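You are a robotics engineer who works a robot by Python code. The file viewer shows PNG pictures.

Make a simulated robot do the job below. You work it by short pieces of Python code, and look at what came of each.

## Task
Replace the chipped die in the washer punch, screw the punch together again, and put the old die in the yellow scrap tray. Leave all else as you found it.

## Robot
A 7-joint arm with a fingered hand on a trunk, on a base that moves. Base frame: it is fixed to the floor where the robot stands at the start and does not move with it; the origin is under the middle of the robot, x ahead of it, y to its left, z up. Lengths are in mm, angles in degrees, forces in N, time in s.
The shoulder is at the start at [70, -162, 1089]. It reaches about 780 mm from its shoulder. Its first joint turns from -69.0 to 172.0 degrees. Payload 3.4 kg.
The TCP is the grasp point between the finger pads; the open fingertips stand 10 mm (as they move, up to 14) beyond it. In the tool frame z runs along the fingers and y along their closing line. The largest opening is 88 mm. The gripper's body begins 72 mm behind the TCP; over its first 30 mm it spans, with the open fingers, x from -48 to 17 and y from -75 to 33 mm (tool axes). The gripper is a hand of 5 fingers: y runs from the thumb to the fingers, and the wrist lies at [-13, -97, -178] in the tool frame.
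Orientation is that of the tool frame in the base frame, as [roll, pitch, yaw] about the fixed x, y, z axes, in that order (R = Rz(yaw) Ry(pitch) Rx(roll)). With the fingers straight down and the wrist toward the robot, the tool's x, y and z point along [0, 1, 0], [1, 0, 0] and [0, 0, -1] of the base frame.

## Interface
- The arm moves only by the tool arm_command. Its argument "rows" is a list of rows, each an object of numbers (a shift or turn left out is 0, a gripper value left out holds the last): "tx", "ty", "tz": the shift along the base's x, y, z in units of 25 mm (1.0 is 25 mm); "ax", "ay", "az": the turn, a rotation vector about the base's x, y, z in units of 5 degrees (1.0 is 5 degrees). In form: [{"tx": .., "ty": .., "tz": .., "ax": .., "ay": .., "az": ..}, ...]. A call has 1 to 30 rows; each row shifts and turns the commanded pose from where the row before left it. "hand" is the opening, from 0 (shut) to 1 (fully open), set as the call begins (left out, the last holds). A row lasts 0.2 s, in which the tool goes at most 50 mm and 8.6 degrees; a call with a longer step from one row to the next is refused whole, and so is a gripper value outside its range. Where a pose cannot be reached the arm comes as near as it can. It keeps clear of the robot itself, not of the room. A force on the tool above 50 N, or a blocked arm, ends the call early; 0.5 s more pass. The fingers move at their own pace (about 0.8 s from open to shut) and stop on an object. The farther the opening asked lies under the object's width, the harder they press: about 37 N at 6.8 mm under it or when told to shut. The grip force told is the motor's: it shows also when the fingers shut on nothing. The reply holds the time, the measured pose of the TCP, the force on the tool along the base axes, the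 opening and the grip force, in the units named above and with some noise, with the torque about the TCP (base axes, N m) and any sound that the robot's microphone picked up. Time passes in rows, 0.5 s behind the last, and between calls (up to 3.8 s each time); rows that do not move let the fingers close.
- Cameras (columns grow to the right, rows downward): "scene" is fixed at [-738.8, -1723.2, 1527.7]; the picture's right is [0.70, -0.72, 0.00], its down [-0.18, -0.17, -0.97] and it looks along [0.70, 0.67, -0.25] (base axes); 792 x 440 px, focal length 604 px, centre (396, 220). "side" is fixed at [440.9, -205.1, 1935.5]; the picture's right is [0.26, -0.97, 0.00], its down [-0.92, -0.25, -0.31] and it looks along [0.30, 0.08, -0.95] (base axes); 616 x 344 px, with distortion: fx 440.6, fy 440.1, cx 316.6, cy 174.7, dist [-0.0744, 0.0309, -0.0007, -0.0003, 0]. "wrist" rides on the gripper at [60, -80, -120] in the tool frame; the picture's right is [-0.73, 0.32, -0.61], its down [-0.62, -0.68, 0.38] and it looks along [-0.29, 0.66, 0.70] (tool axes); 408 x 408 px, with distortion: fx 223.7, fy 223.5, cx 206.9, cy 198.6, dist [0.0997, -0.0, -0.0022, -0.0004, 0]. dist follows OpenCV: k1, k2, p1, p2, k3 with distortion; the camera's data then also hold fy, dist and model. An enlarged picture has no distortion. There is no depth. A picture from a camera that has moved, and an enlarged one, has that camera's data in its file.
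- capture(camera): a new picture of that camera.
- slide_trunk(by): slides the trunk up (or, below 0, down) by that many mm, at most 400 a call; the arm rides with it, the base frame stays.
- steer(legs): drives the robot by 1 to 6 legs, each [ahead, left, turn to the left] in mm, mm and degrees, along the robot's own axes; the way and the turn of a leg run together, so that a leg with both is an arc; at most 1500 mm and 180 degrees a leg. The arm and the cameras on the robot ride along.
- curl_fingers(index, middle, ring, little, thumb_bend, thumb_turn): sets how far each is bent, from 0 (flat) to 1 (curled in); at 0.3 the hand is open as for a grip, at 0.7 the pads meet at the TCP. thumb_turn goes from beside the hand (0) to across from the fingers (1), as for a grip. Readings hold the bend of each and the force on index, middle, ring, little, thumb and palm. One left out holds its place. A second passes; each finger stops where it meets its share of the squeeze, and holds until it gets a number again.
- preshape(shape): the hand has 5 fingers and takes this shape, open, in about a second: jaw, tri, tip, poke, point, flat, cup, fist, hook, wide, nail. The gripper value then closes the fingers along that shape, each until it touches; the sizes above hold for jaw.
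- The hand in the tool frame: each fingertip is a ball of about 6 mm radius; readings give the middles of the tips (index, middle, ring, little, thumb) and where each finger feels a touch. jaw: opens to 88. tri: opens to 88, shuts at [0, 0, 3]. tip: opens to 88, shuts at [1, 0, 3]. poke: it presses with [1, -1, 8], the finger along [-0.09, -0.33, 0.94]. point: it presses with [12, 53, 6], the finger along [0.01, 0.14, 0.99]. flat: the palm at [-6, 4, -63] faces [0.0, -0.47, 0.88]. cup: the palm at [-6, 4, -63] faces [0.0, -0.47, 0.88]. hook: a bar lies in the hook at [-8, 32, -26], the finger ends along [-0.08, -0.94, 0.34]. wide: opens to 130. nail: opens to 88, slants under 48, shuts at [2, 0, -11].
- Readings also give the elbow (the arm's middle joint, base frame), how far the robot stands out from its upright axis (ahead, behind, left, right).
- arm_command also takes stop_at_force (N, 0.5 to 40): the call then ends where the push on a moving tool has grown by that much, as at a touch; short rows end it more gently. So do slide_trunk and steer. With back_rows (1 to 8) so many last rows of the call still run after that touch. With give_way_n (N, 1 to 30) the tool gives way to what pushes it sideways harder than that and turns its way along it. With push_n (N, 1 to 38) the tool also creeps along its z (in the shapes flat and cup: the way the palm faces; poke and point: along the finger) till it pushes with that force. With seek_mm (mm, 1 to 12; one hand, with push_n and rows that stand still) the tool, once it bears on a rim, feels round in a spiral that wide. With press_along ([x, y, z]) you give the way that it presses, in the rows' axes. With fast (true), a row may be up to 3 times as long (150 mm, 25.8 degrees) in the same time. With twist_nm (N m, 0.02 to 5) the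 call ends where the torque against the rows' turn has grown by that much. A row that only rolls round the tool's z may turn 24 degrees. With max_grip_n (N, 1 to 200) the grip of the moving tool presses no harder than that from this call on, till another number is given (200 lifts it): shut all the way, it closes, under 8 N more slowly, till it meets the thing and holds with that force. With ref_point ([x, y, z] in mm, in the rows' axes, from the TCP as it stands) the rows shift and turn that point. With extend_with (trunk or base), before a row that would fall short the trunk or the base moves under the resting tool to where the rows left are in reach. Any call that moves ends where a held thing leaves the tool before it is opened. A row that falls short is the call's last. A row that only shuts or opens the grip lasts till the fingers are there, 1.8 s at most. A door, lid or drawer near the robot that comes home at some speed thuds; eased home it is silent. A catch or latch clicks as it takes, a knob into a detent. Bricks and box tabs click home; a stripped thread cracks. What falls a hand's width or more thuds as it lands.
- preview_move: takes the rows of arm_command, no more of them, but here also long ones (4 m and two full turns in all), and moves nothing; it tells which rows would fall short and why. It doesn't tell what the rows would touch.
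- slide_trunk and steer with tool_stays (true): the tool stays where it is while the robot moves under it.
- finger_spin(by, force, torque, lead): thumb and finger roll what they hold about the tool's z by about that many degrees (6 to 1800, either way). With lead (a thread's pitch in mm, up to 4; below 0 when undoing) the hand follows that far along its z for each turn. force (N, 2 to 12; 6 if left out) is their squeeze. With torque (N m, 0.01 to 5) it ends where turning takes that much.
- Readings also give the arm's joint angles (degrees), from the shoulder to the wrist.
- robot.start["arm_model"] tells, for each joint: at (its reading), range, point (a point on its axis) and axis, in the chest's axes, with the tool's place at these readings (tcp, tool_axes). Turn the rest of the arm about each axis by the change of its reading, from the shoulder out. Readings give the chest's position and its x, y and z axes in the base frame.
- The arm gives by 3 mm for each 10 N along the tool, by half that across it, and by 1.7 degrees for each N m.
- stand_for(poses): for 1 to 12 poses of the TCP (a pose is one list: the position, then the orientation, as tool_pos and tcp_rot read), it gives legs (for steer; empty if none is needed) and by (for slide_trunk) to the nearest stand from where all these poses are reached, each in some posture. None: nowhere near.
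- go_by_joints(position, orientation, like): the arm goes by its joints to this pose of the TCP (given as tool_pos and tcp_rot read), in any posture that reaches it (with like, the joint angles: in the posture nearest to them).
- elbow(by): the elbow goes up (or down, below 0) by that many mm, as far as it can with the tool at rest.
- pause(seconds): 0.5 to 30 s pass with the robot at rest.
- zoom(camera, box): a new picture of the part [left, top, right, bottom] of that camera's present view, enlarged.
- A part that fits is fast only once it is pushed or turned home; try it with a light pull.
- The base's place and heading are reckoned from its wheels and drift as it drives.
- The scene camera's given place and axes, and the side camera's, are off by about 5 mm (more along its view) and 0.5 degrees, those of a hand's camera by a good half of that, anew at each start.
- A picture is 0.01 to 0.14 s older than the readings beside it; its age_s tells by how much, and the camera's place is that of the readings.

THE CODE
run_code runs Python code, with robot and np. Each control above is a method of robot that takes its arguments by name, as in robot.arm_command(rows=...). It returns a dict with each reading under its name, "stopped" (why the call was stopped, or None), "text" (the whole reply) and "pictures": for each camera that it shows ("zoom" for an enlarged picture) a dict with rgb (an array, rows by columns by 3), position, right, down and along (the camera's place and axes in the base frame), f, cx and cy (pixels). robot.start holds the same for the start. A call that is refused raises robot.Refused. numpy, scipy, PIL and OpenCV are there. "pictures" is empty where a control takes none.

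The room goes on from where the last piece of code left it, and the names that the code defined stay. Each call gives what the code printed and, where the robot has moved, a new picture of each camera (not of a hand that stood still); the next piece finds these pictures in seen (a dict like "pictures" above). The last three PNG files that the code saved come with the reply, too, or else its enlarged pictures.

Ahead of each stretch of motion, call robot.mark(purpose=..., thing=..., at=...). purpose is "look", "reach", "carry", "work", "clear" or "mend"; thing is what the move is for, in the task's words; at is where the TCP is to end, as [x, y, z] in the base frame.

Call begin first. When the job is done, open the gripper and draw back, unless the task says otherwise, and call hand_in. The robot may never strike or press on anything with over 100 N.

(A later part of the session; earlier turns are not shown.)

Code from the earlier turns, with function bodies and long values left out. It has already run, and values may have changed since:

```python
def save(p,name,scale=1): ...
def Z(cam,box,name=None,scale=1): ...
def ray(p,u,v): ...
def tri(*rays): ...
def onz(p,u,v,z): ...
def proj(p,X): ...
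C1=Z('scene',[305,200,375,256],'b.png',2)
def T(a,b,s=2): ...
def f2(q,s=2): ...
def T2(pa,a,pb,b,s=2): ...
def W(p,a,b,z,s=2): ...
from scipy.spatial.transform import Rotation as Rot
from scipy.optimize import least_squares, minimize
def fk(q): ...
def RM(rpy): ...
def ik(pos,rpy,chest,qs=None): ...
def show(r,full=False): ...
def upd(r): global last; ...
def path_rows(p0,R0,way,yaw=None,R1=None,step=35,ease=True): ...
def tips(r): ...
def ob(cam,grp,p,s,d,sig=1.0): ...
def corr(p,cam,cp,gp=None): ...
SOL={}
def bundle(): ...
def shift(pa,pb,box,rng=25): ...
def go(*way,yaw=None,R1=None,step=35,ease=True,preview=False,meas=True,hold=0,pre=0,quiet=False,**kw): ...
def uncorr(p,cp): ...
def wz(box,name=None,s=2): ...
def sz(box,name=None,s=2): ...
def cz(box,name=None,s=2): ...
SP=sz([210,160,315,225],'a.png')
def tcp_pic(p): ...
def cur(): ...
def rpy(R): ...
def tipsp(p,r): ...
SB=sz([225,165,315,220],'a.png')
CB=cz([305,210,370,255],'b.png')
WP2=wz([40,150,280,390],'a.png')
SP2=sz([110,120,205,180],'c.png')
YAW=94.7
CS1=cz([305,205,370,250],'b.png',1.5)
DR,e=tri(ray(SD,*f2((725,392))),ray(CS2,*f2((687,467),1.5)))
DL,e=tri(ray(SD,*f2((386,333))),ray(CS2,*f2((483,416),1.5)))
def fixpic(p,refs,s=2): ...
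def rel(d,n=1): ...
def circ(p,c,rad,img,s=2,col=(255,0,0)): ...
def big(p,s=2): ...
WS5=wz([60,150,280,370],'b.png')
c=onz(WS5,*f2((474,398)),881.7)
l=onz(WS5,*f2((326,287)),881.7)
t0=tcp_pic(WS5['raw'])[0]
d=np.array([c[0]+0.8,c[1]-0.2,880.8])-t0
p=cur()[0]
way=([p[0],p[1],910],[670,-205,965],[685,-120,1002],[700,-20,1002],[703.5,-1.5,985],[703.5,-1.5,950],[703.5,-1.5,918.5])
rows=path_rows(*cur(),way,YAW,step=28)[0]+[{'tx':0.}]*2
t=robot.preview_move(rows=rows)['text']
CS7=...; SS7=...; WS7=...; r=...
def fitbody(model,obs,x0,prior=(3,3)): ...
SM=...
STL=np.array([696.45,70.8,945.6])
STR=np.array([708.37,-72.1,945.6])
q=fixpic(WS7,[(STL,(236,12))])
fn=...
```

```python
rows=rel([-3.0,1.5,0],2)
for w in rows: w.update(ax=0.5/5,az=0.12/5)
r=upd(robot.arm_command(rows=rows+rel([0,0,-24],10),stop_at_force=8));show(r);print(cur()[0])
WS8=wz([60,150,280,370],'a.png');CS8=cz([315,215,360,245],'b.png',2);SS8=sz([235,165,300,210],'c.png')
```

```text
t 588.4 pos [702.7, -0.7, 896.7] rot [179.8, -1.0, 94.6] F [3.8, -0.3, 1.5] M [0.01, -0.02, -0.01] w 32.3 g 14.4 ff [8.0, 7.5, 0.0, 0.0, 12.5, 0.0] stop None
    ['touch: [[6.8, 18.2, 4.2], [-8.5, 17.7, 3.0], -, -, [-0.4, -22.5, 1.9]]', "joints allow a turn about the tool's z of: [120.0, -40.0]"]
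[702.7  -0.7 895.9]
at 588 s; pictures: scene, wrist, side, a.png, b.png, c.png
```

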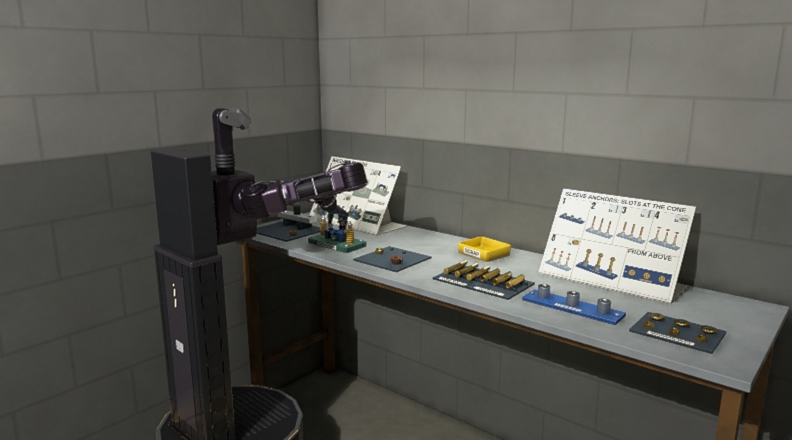

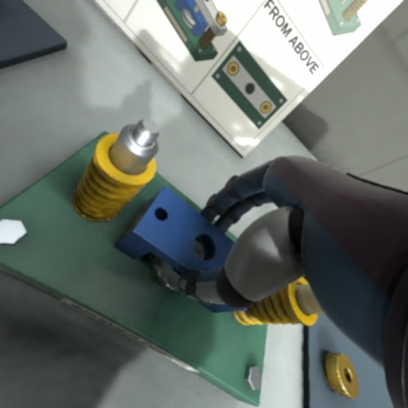

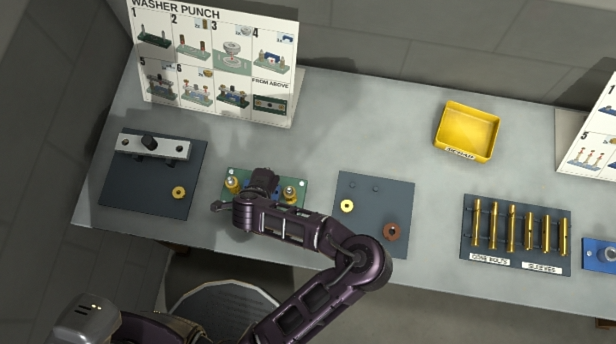

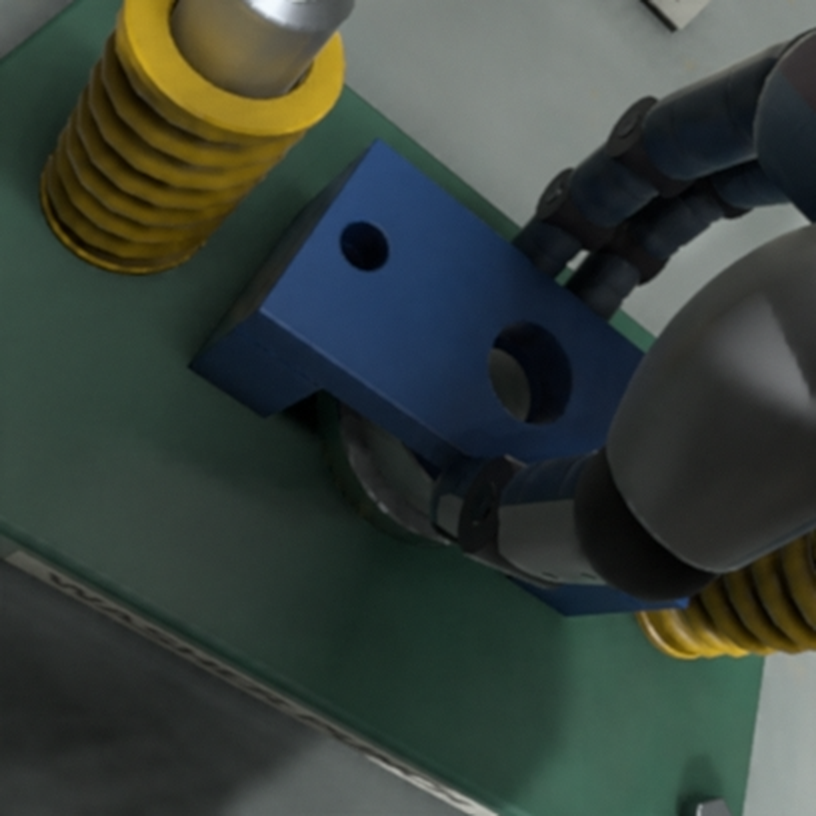

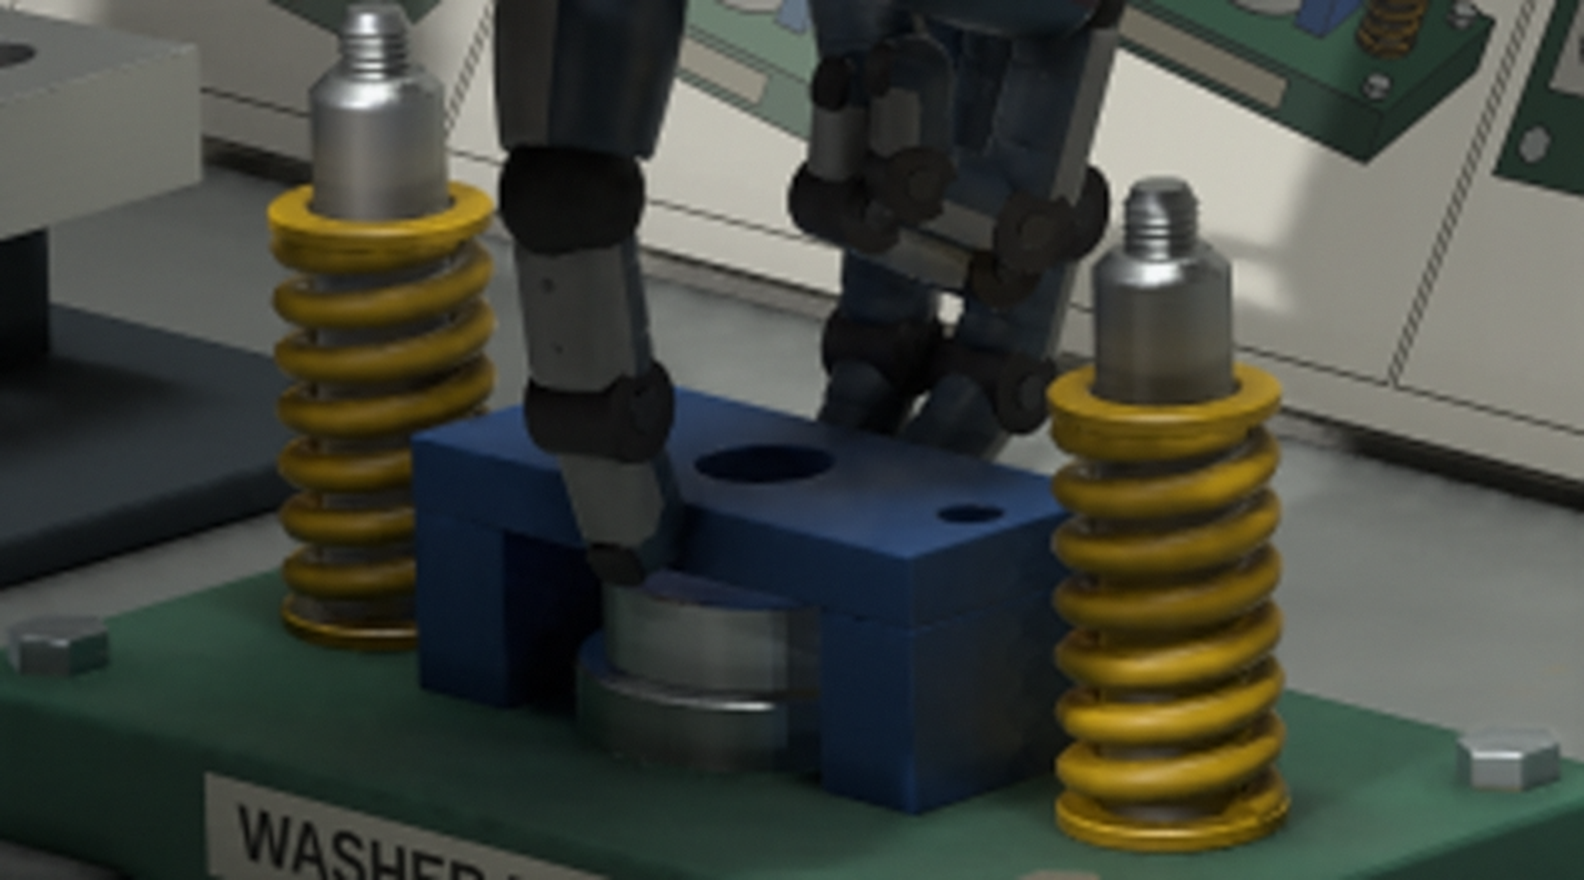

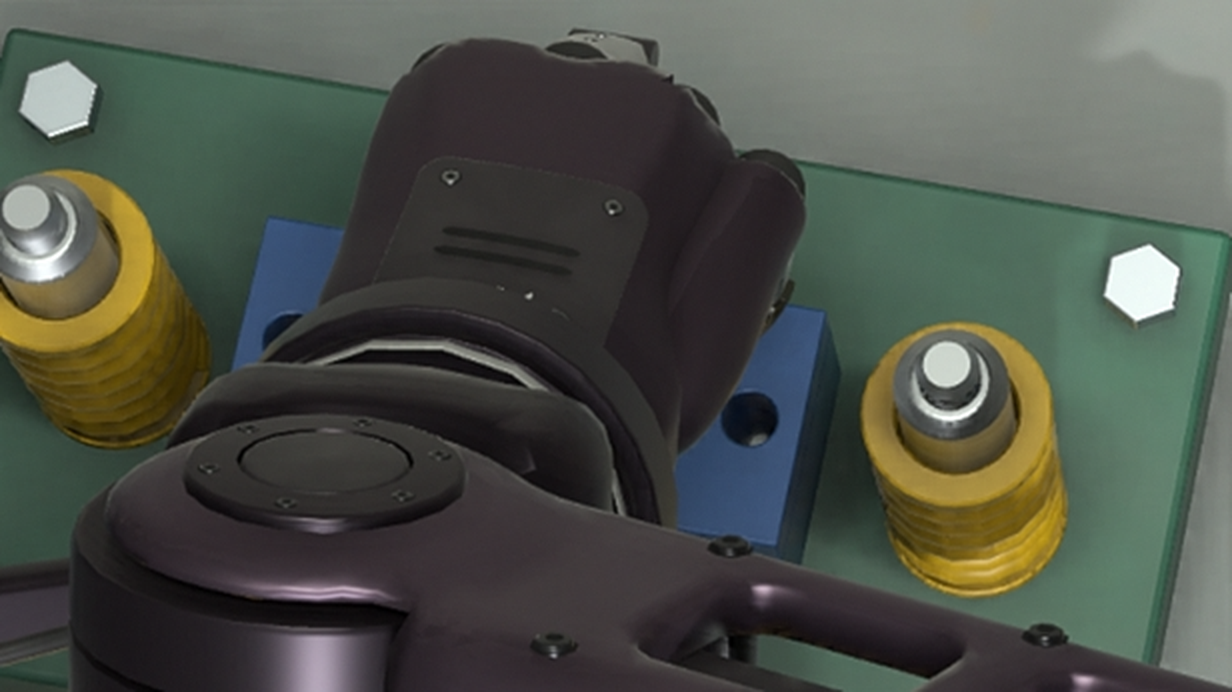

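```python
x,fn=fitbody(SM,[(SS8,2,{'R':(750,419),'BL':(268,216),'BR':(825,310)},1),(CS8,2,{'R':(971,513),'C':(765,463),'FR':(909,556),'FL':(412,440),'FRb':(917,813),'FLb':(419,686)},1.3)],np.array([702,-1,896,0,0,94.7]))
PM={'K':(0,0,36.9),'L':(71.7,0,0),'R':(-71.7,0,0),'BL':(94.3,22.55,0),'BR':(-94.3,22.55,0),'FR':(-94.3,-22.55,0),'FL':(94.3,-22.55,0),'FRb':(-94.3,-22.55,-18.9),'FLb':(94.3,-22.55,-18.9),'BRb':(-94.3,22.55,-18.9)}
print('plate as found');xp0,_=fitbody(PM,[(SP,2,{'K':(563,207),'L':(269,206),'R':(902,313),'BL':(194,96),'FL':(146,286),'FR':(985,430),'BR':(1021,236),'FRb':(985,451)},1),(corr(C1,'scene',SOL['cp']['scene']),2,{'K':(733,165),'FL':(401,270),'FR':(953,398),'BR':(1085,362),'FRb':(953,476)},1)],np.array([702,-1,939,0,0,94.7]))
print('plate on rests');xp1,fp=fitbody(PM,[(SP2,2,{'K':(495,226),'L':(241,254),'R':(876,331),'BL':(169,151),'FL':(117,338),'FR':(955,440),'BR':(1000,250),'FRb':(979,470)},1),(CS1,1.5,{'R':(183,173),'FR':(185,205),'BR':(297,170),'FRb':(186,269)},1),(WP2,2,{'K':(458,382),'L':(128,255),'BL':(104,129),'FR':(622,654)},3)],np.array([742,303,899,0,0,94.7]))
print(fp(PM['K']))
if abs(x[2]-895.7)<0.7:
    p=cur()[0]
    robot.mark(purpose='clear',thing='blue stripper',at=[703,-1,935])
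    r=go([p[0],p[1],935],pre=3,hand=0.62,step=20,yaw=YAW)
    WS9=wz([60,150,280,370],'a.png')
    K=fp(PM['K'])
    robot.mark(purpose='reach',thing='top plate on its rests, by its knob',at=[float(K[0]),float(K[1]),923])
    r=go([703,0,972],[710,70,990],[735,260,990],[K[0]+0.5,K[1],975],[K[0]+0.5,K[1],955],yaw=float(xp1[5]),step=40,hand=0.52);print(cur()[0],rpy(cur()[1]))
    WP3=wz([40,150,280,390],'b.png');CS9=cz([305,210,370,255],'c.png')
```

```text
res [-0.3 -0.5  0.2  0.9 -0.9  0.4 -0.1  0.2 -0.1  0.5  0.2  0.3  0.4 -1.2
 -0.2 -0.3  1.1  0.3 -0.1 -0. ]
pose [701.87  -0.43 895.61  -0.17  -0.07  94.84]
plate as found
res [ 1.   0.3  0.7  0.2  0.1  0.2  1.  -0.1  0.5 -0.7 -0.7 -1.3  0.2 -0.5
  0.8 -0.4 -0.6  0.8 -1.7 -0.6 -0.7  0.1 -1.2 -0.  -0.3 -0.1  0.   0.3]
pose [702.03  -0.34 938.46   0.07   0.76  94.82]
plate on rests
res [ 1.5  1.3  0.5  0.4  0.2  0.2  0.2 -0.5 -0.9 -0.7 -0.2 -0.7 -0.7 -0.2
 -0.4 -1.  -0.   1.  -0.7 -1.1 -0.2  0.4  0.2 -0.2 -0.2  1.1  0.4  1.
  0.   0.9 -0.2  0.3  0.1 -0. ]
pose [742.15 302.03 900.21   0.29  -0.09  97.57]
[742.1  301.84 937.11]
t 591.1 pos [700.4, 0.2, 932.9] rot [-179.9, -0.1, 94.7] F [0.4, 0.1, 0.0] M [-0.01, -0.03, 0.01] w 56.7 g 0.1 ff [0.1, 0.0, 0.0, 0.0, 0.1, 0.0] stop None
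    ["joints allow a turn about the tool's z of: [110.0, -50.0]"]
t 594.6 pos [741.9, 299.9, 957.5] rot [179.9, 0.0, 97.7] F [-0.3, -0.6, -0.2] M [0.03, 0.0, 0.0] w 45.3 g 0.1 ff [0.0, 0.1, 0.0, 0.1, 0.0, 0.0] stop None
    ["joints allow a turn about the tool's z of: [20.0, -60.0]"]
[742.49 300.18 956.35] [179.96  -0.1   97.83]
at 595 s; pictures: scene, wrist, side, a.png, b.png, c.png
```

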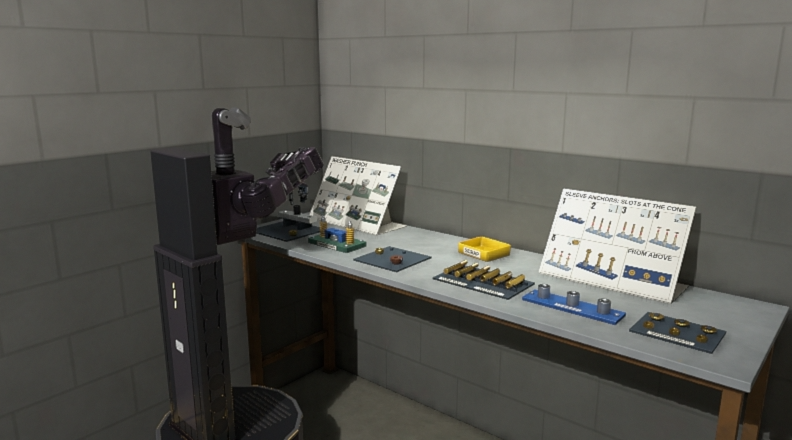

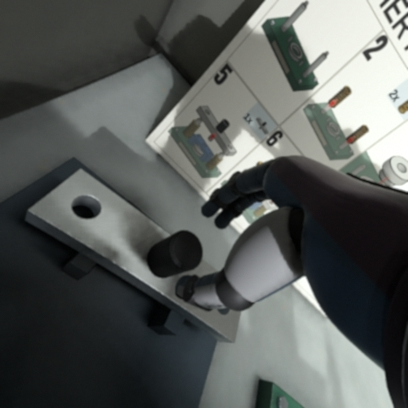

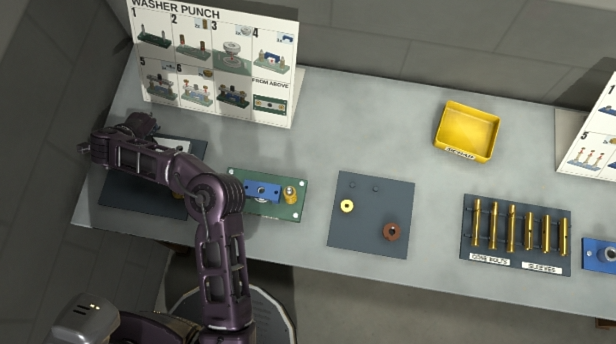

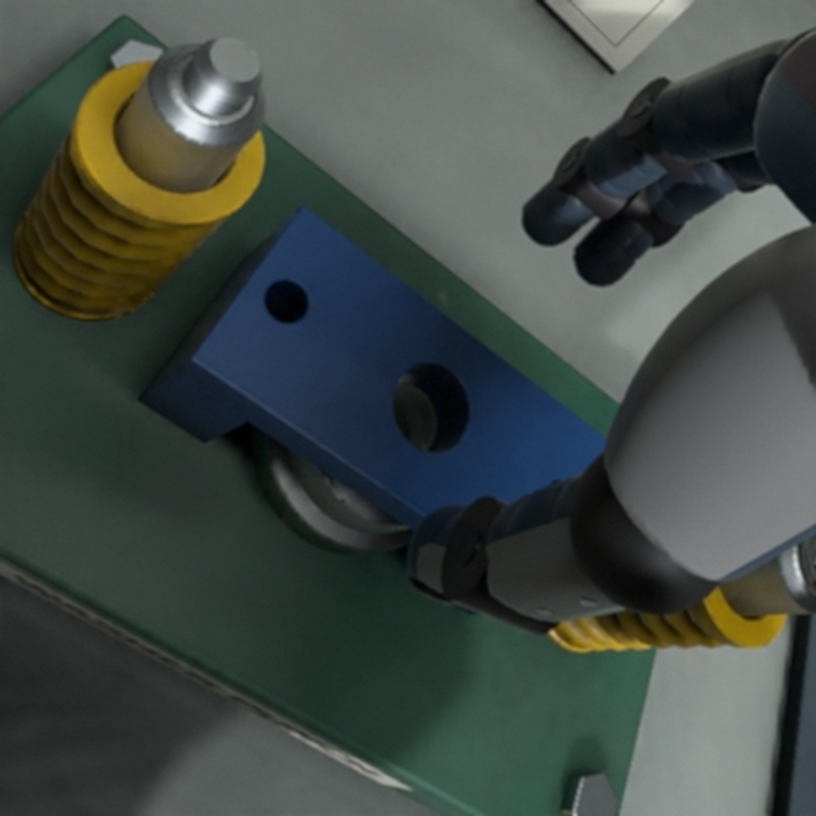

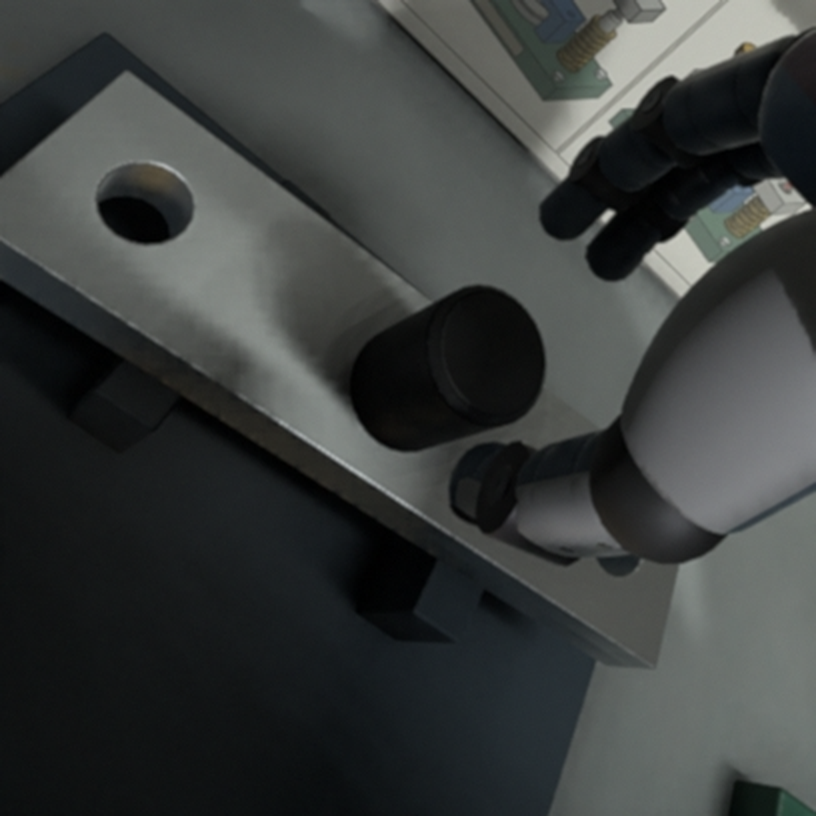

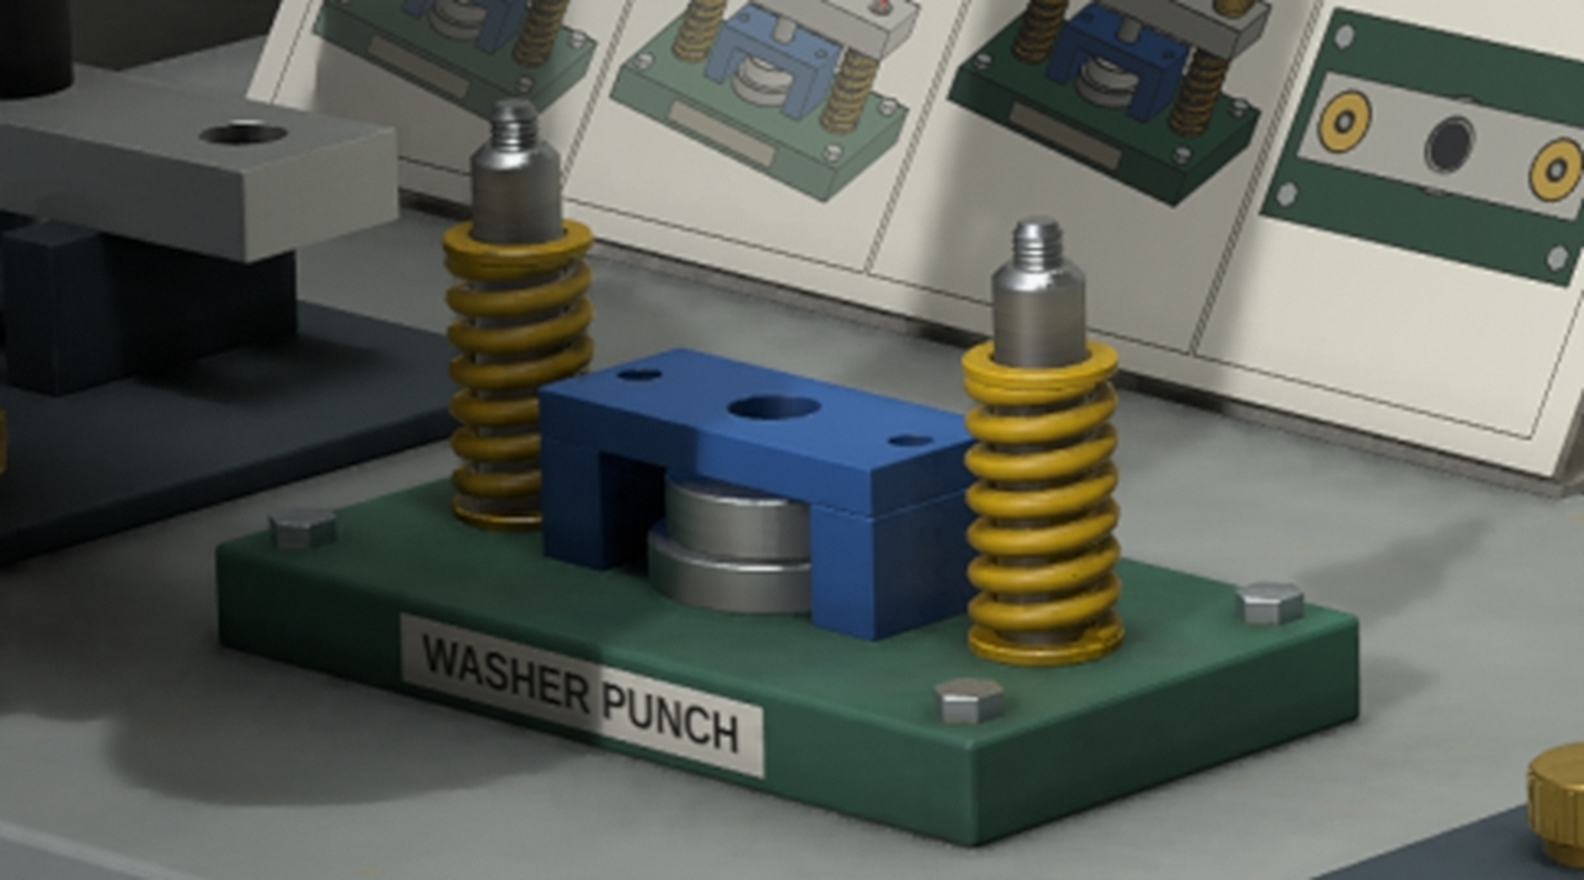

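```python
c=onz(WP3,*f2((492,352)),937.0);t0=tcp_pic(WP3['raw'])[0];print(c,t0)
c=(c+K)/2
d=np.array([c[0]+0.8,c[1],923.8])-t0;print(d)
r=upd(robot.arm_command(rows=rel([d[0],d[1],-8],1)+rel([0,0,d[2]+8],2)));show(r);print(cur()[0])
t1=(cur()[0]+np.array(r['tool_pos']))/2;d=(np.array([c[0]+0.8,c[1],923.8])-t1)*0.6
r=upd(robot.arm_command(rows=rel(d)+[{'tx':0.}]*8,hand=0.0,max_grip_n=22));show(r);print(r['fingertips'],cur()[0],rpy(cur()[1]))
WP4=wz([60,150,280,370],'a.png');CP4=cz([255,195,335,250],'b.png',1.5)
```

```text
[743.01 302.55 937.  ] [742.49 300.18 956.35]
[  0.87   2.01 -32.55]
t 595.6 pos [745.2, 303.9, 921.0] rot [179.9, 0.0, 97.8] F [-0.3, 0.2, 0.0] M [0.02, 0.0, 0.01] w 45.3 g 0.0 ff [0.1, 0.1, 0.0, 0.0, 0.0, 0.0] stop None
    ["joints allow a turn about the tool's z of: [20.0, -60.0]"]
[745.62 303.86 922.06]
t 597.8 pos [742.7, 301.8, 925.0] rot [180.0, 0.0, 97.8] F [-1.0, -1.5, -1.3] M [0.01, -0.02, 0.03] w 19.2 g 15.1 ff [7.8, 7.0, 0.1, 0.1, 14.6, 0.0] stop None
    ['mean force: [-0.23, -0.45, 0.18]', 'touch: [[5.7, 11.7, 4.2], [-5.1, 11.6, 3.7], -, -, [-0.8, -17.2, 3.1]]', "joints allow a turn about the tool's z of: [20.0, -60.0]"]
[[8.1, 15.2, 4.2], [-7.6, 15.1, 2.5], [-20.6, -6.1, -51.3], [-29.7, -6.6, -56.7], [0.5, -20.3, 3.4]] [743.43 301.42 922.57] [179.96  -0.08  97.89]
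at 598 s; pictures: scene, wrist, side, a.png, b.png
```

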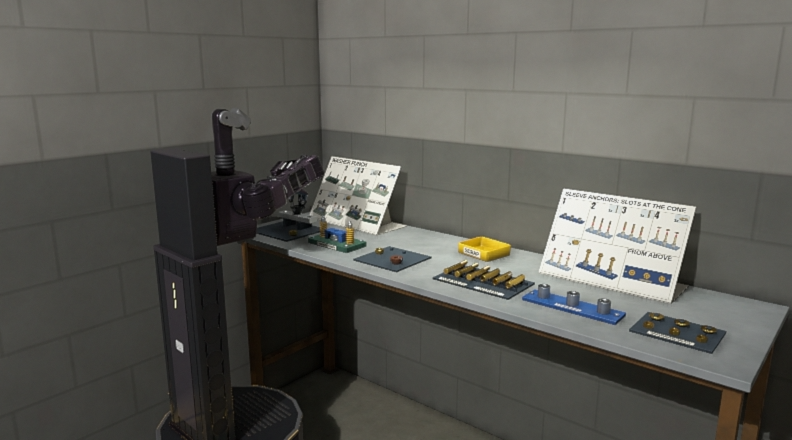

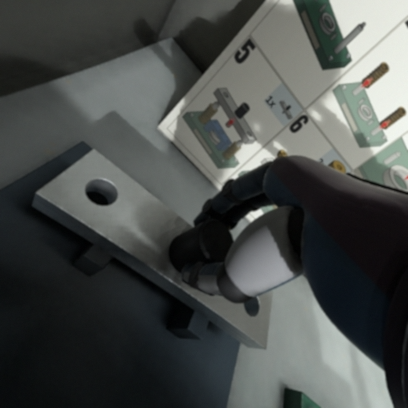

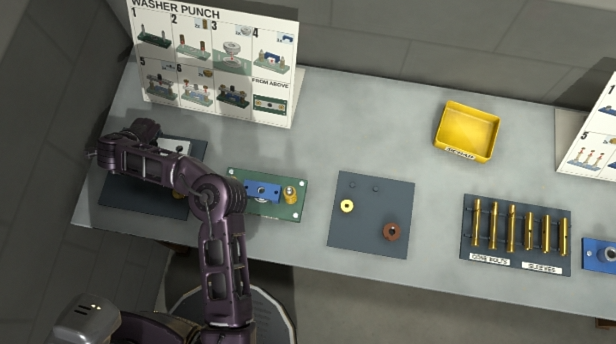

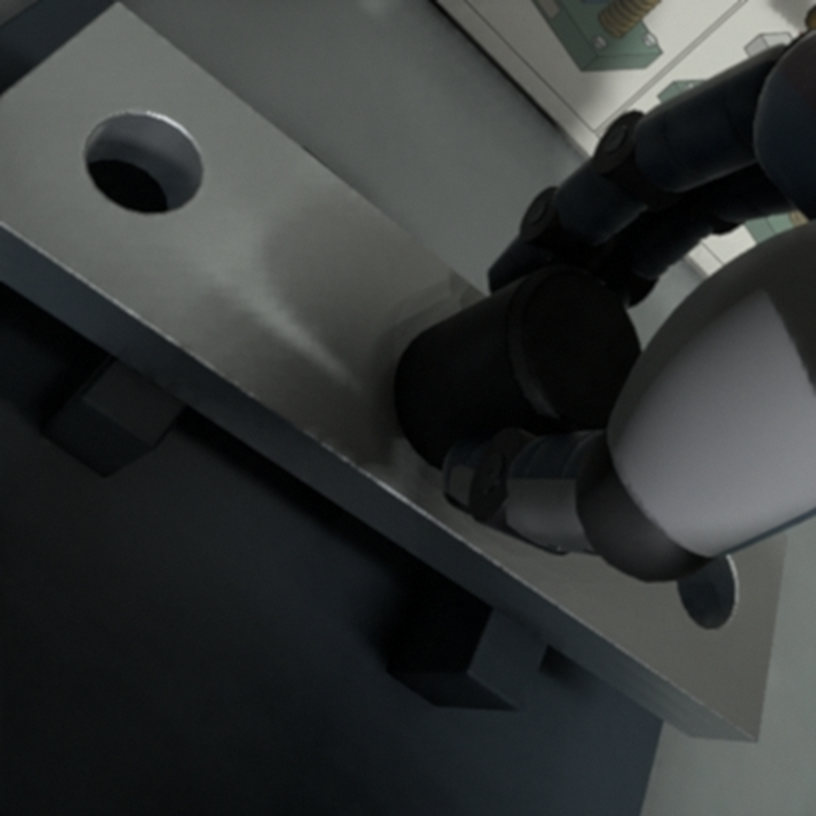

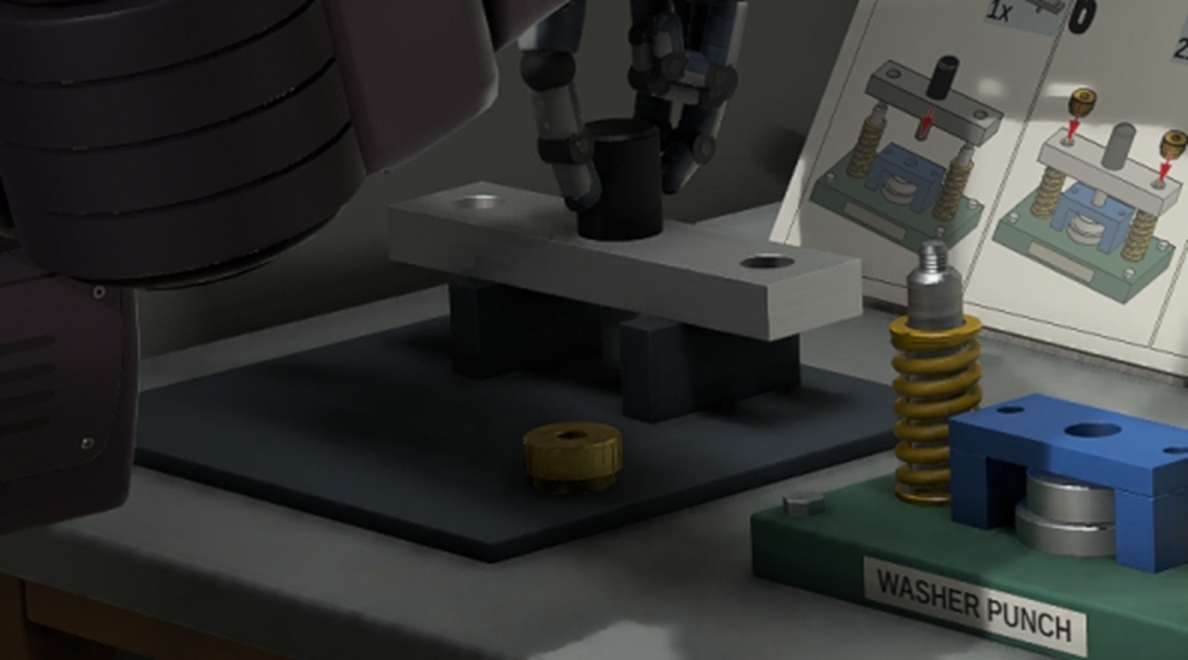

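```python
robot.mark(purpose='carry',thing='top plate onto the posts of the punch',at=[703,-1,962])
p=cur()[0]
way=([p[0],p[1],975],[736,255,1018],[716,110,1040],[704,8,1040],[703,-1,1025],[703,-1,995])
rows=[{'tx':0.}]*2+path_rows(*cur(),way,93.5,step=26)[0]+[{'tx':0.}]*2
print(len(rows))
t=robot.preview_move(rows=rows)['text'];print(t)
if t.startswith('every row'):
    r=upd(robot.arm_command(rows=rows));show(r);print(r['fingertips'],cur()[0],rpy(cur()[1]))
    WP5=wz([60,150,280,370],'a.png');CP5=cz([305,195,370,240],'b.png',2);SP5=sz([205,150,315,220],'c.png')
```

```text
24
every row is in reach
fingertips at the last pose, as now bent (base frame): [[716.0, 9.0, 992.0], [717.0, -6.0, 993.0], [696.0, -21.0, 1048.0], [697.0, -30.0, 1053.0], [681.0, -1.0, 993.0]]
t 603.4 pos [700.0, 2.8, 994.7] rot [179.9, -0.1, 93.4] F [-0.1, 0.5, -7.1] M [0.0, 0.0, 0.07] w 17.8 g 22.1 ff [11.5, 9.5, 0.0, 0.0, 19.1, 0.0] stop None
    ['mean force: [0.22, 0.13, -6.86]', 'touch: [[4.7, 12.8, 3.3], [-7.0, 12.1, 3.1], -, -, [-0.6, -15.8, 2.2]]', "joints allow a turn about the tool's z of: [90.0, -50.0]"]
[[6.8, 15.8, 4.2], [-9.5, 13.8, 3.6], [-20.2, -4.2, -55.2], [-31.1, -4.9, -58.8], [-0.6, -18.8, 2.1]] [700.23   0.01 994.32] [179.86  -0.07  93.33]
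at 603 s; pictures: scene, wrist, side, a.png, b.png, c.png
```

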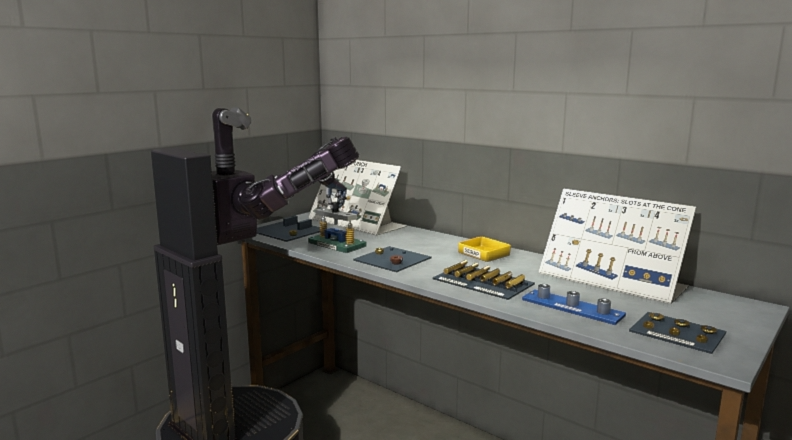

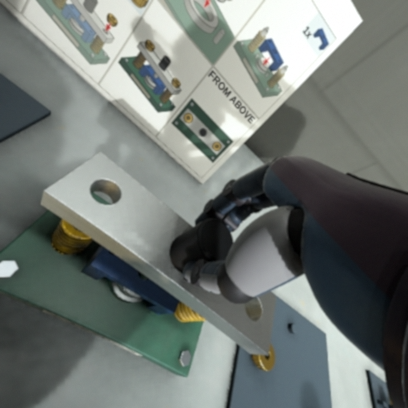

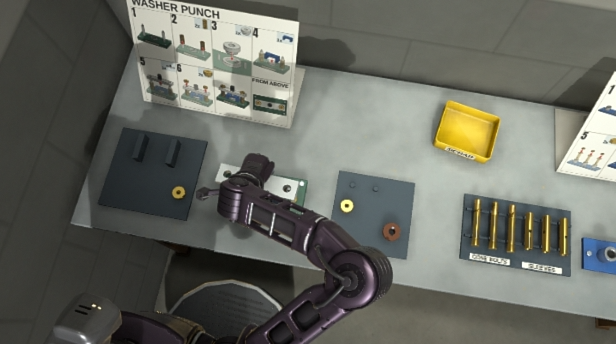

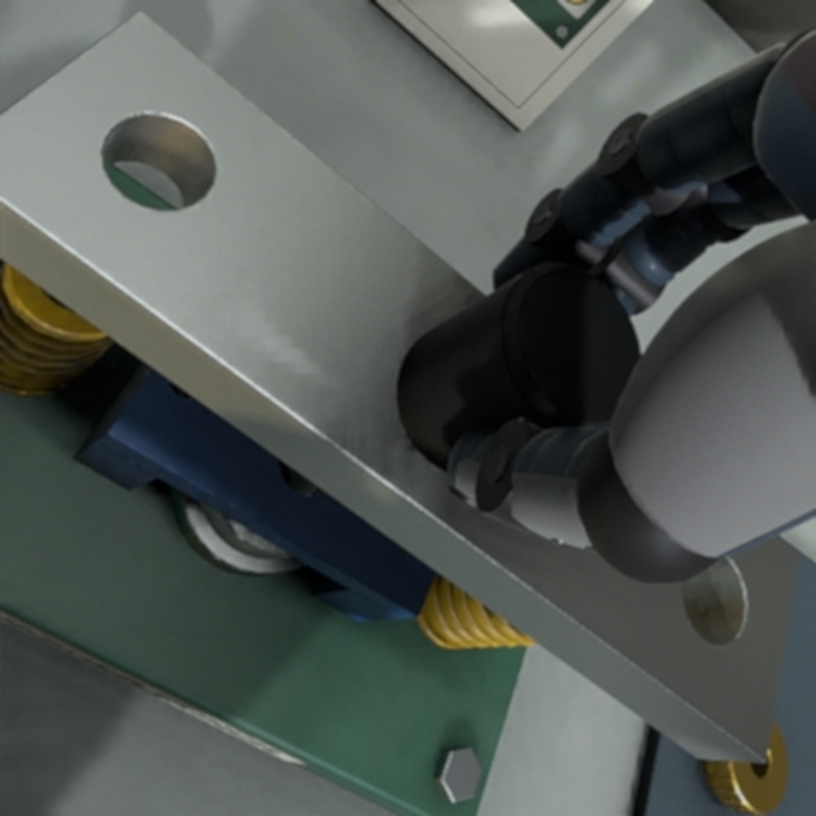

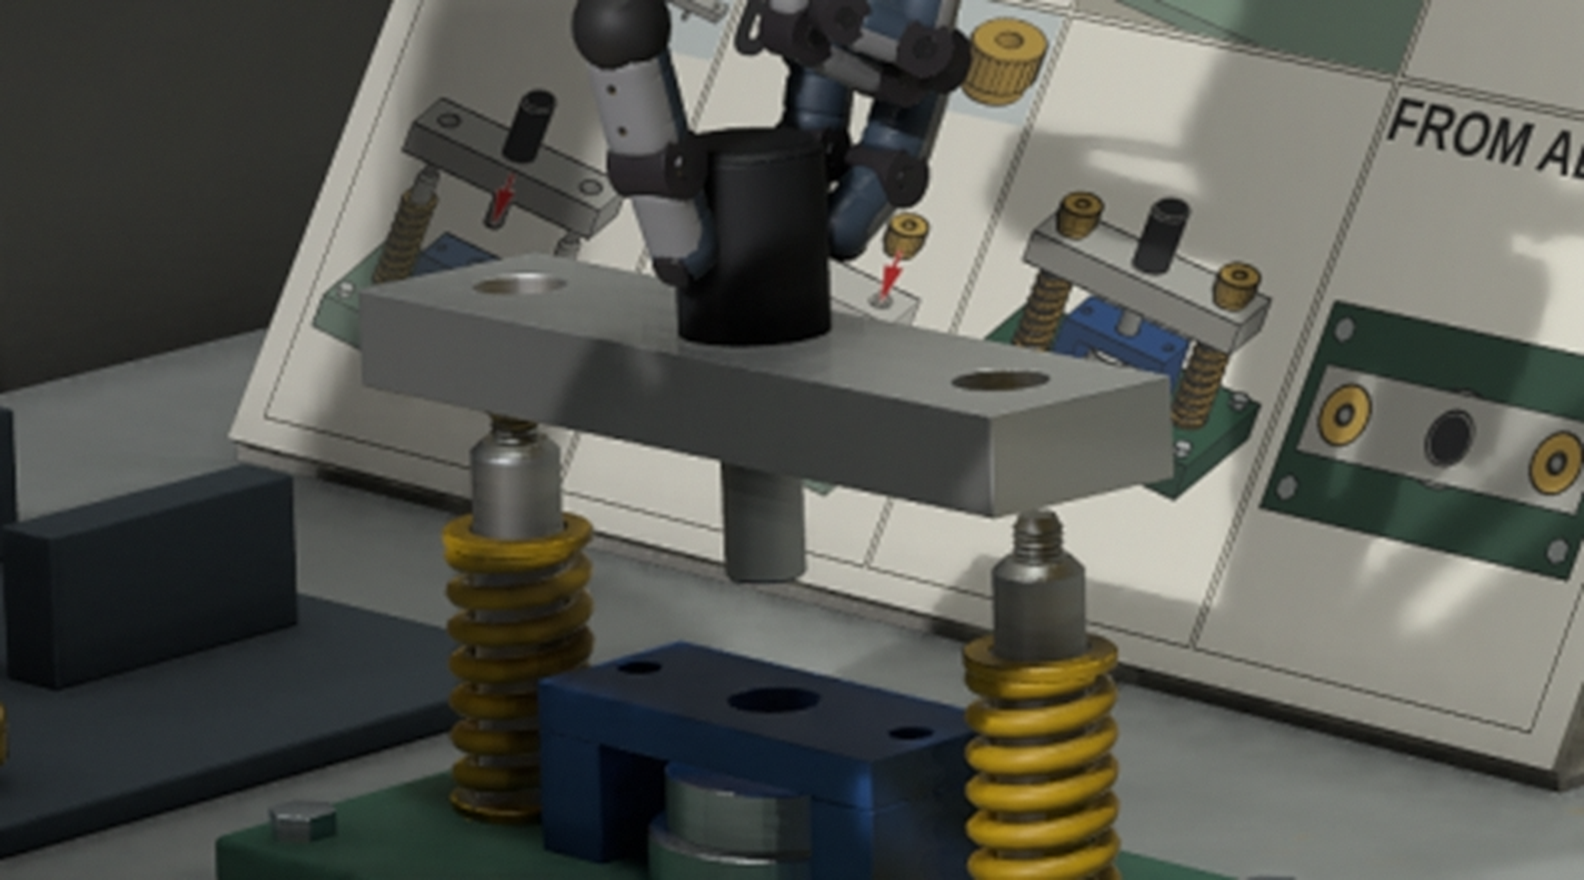

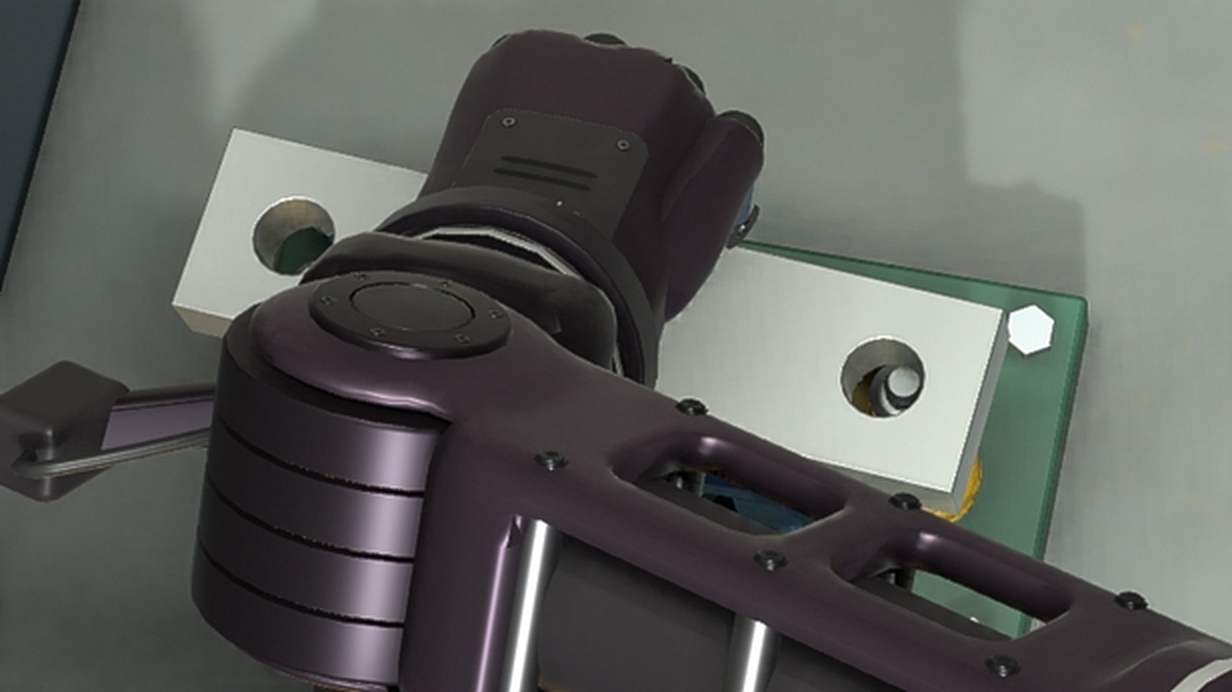

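```python
xp,fp=fitbody(PM,[(SP5,2,{'L':(294,235),'R':(882,377),'BL':(234,128),'FL':(172,305),'BR':(1003,310),'FR':(953,493)},1),(CP5,2,{'L':(519,284),'R':(1001,380),'FL':(360,294),'FLb':(363,386),'FR':(990,417),'FRb':(993,517),'BR':(1168,378),'BRb':(1172,477)},1),(WP5,2,{'L':(159,161),'BL':(140,12),'FR':(766,762),'R':(715,600)},3)],np.array([700,0,971,0,0,92.]))
print(fp((71.7,0,-18.9))-STL,fp((-71.7,0,-18.9))-STR,cur()[0])
```

```text
res [ 0.7  1.4  0.5  0.6  0.6  0.5  0.7 -0.2  0.1  0.2 -1.  -0.3  0.6  1.5
 -0.5  0.9 -0.4 -1.5  0.6 -0.9 -0.1  0.4  0.4 -0.5 -0.  -0.2 -0.2 -1.3
 -0.5 -0.4 -0.7 -0.5 -1.4 -1.1 -1.5 -1.7 -0.8  0.2]
pose [700.3    0.43 969.94  -2.35   0.6   90.21]
[3.37 0.49 2.52] [-7.99  0.11  8.39] [700.23   0.01 994.32]
at 603 s; pictures: none, as the robot has not moved
```

```python
rows=rel([2.0,-1.8,-1],3)
for w in rows: w.update(ax=2.3/3/5,az=4.5/3/5)
r=upd(robot.arm_command(rows=rows+rel([0,0,-7],3),stop_at_force=4));show(r);print(cur()[0],rpy(cur()[1]))
WP6=wz([60,150,280,370],'a.png');CP6=cz([305,195,370,240],'b.png',2);SP6=sz([205,150,315,220],'c.png')
```

```text
t 605.0 pos [702.9, -0.8, 987.9] rot [179.9, -2.6, 97.7] F [-0.3, 0.6, -6.5] M [0.03, -0.01, -0.04] w 17.8 g 21.4 ff [11.4, 9.9, 0.1, 0.0, 19.0, 0.0] stop None
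    ['touch: [[4.9, 13.5, 4.4], [-6.6, 12.0, 3.2], -, -, [0.5, -15.9, 2.0]]', "joints allow a turn about the tool's z of: [100.0, -40.0]"]
[704.81  -1.05 987.93] [179.91  -2.38  97.82]
at 605 s; pictures: scene, wrist, side, a.png, b.png, c.png
```

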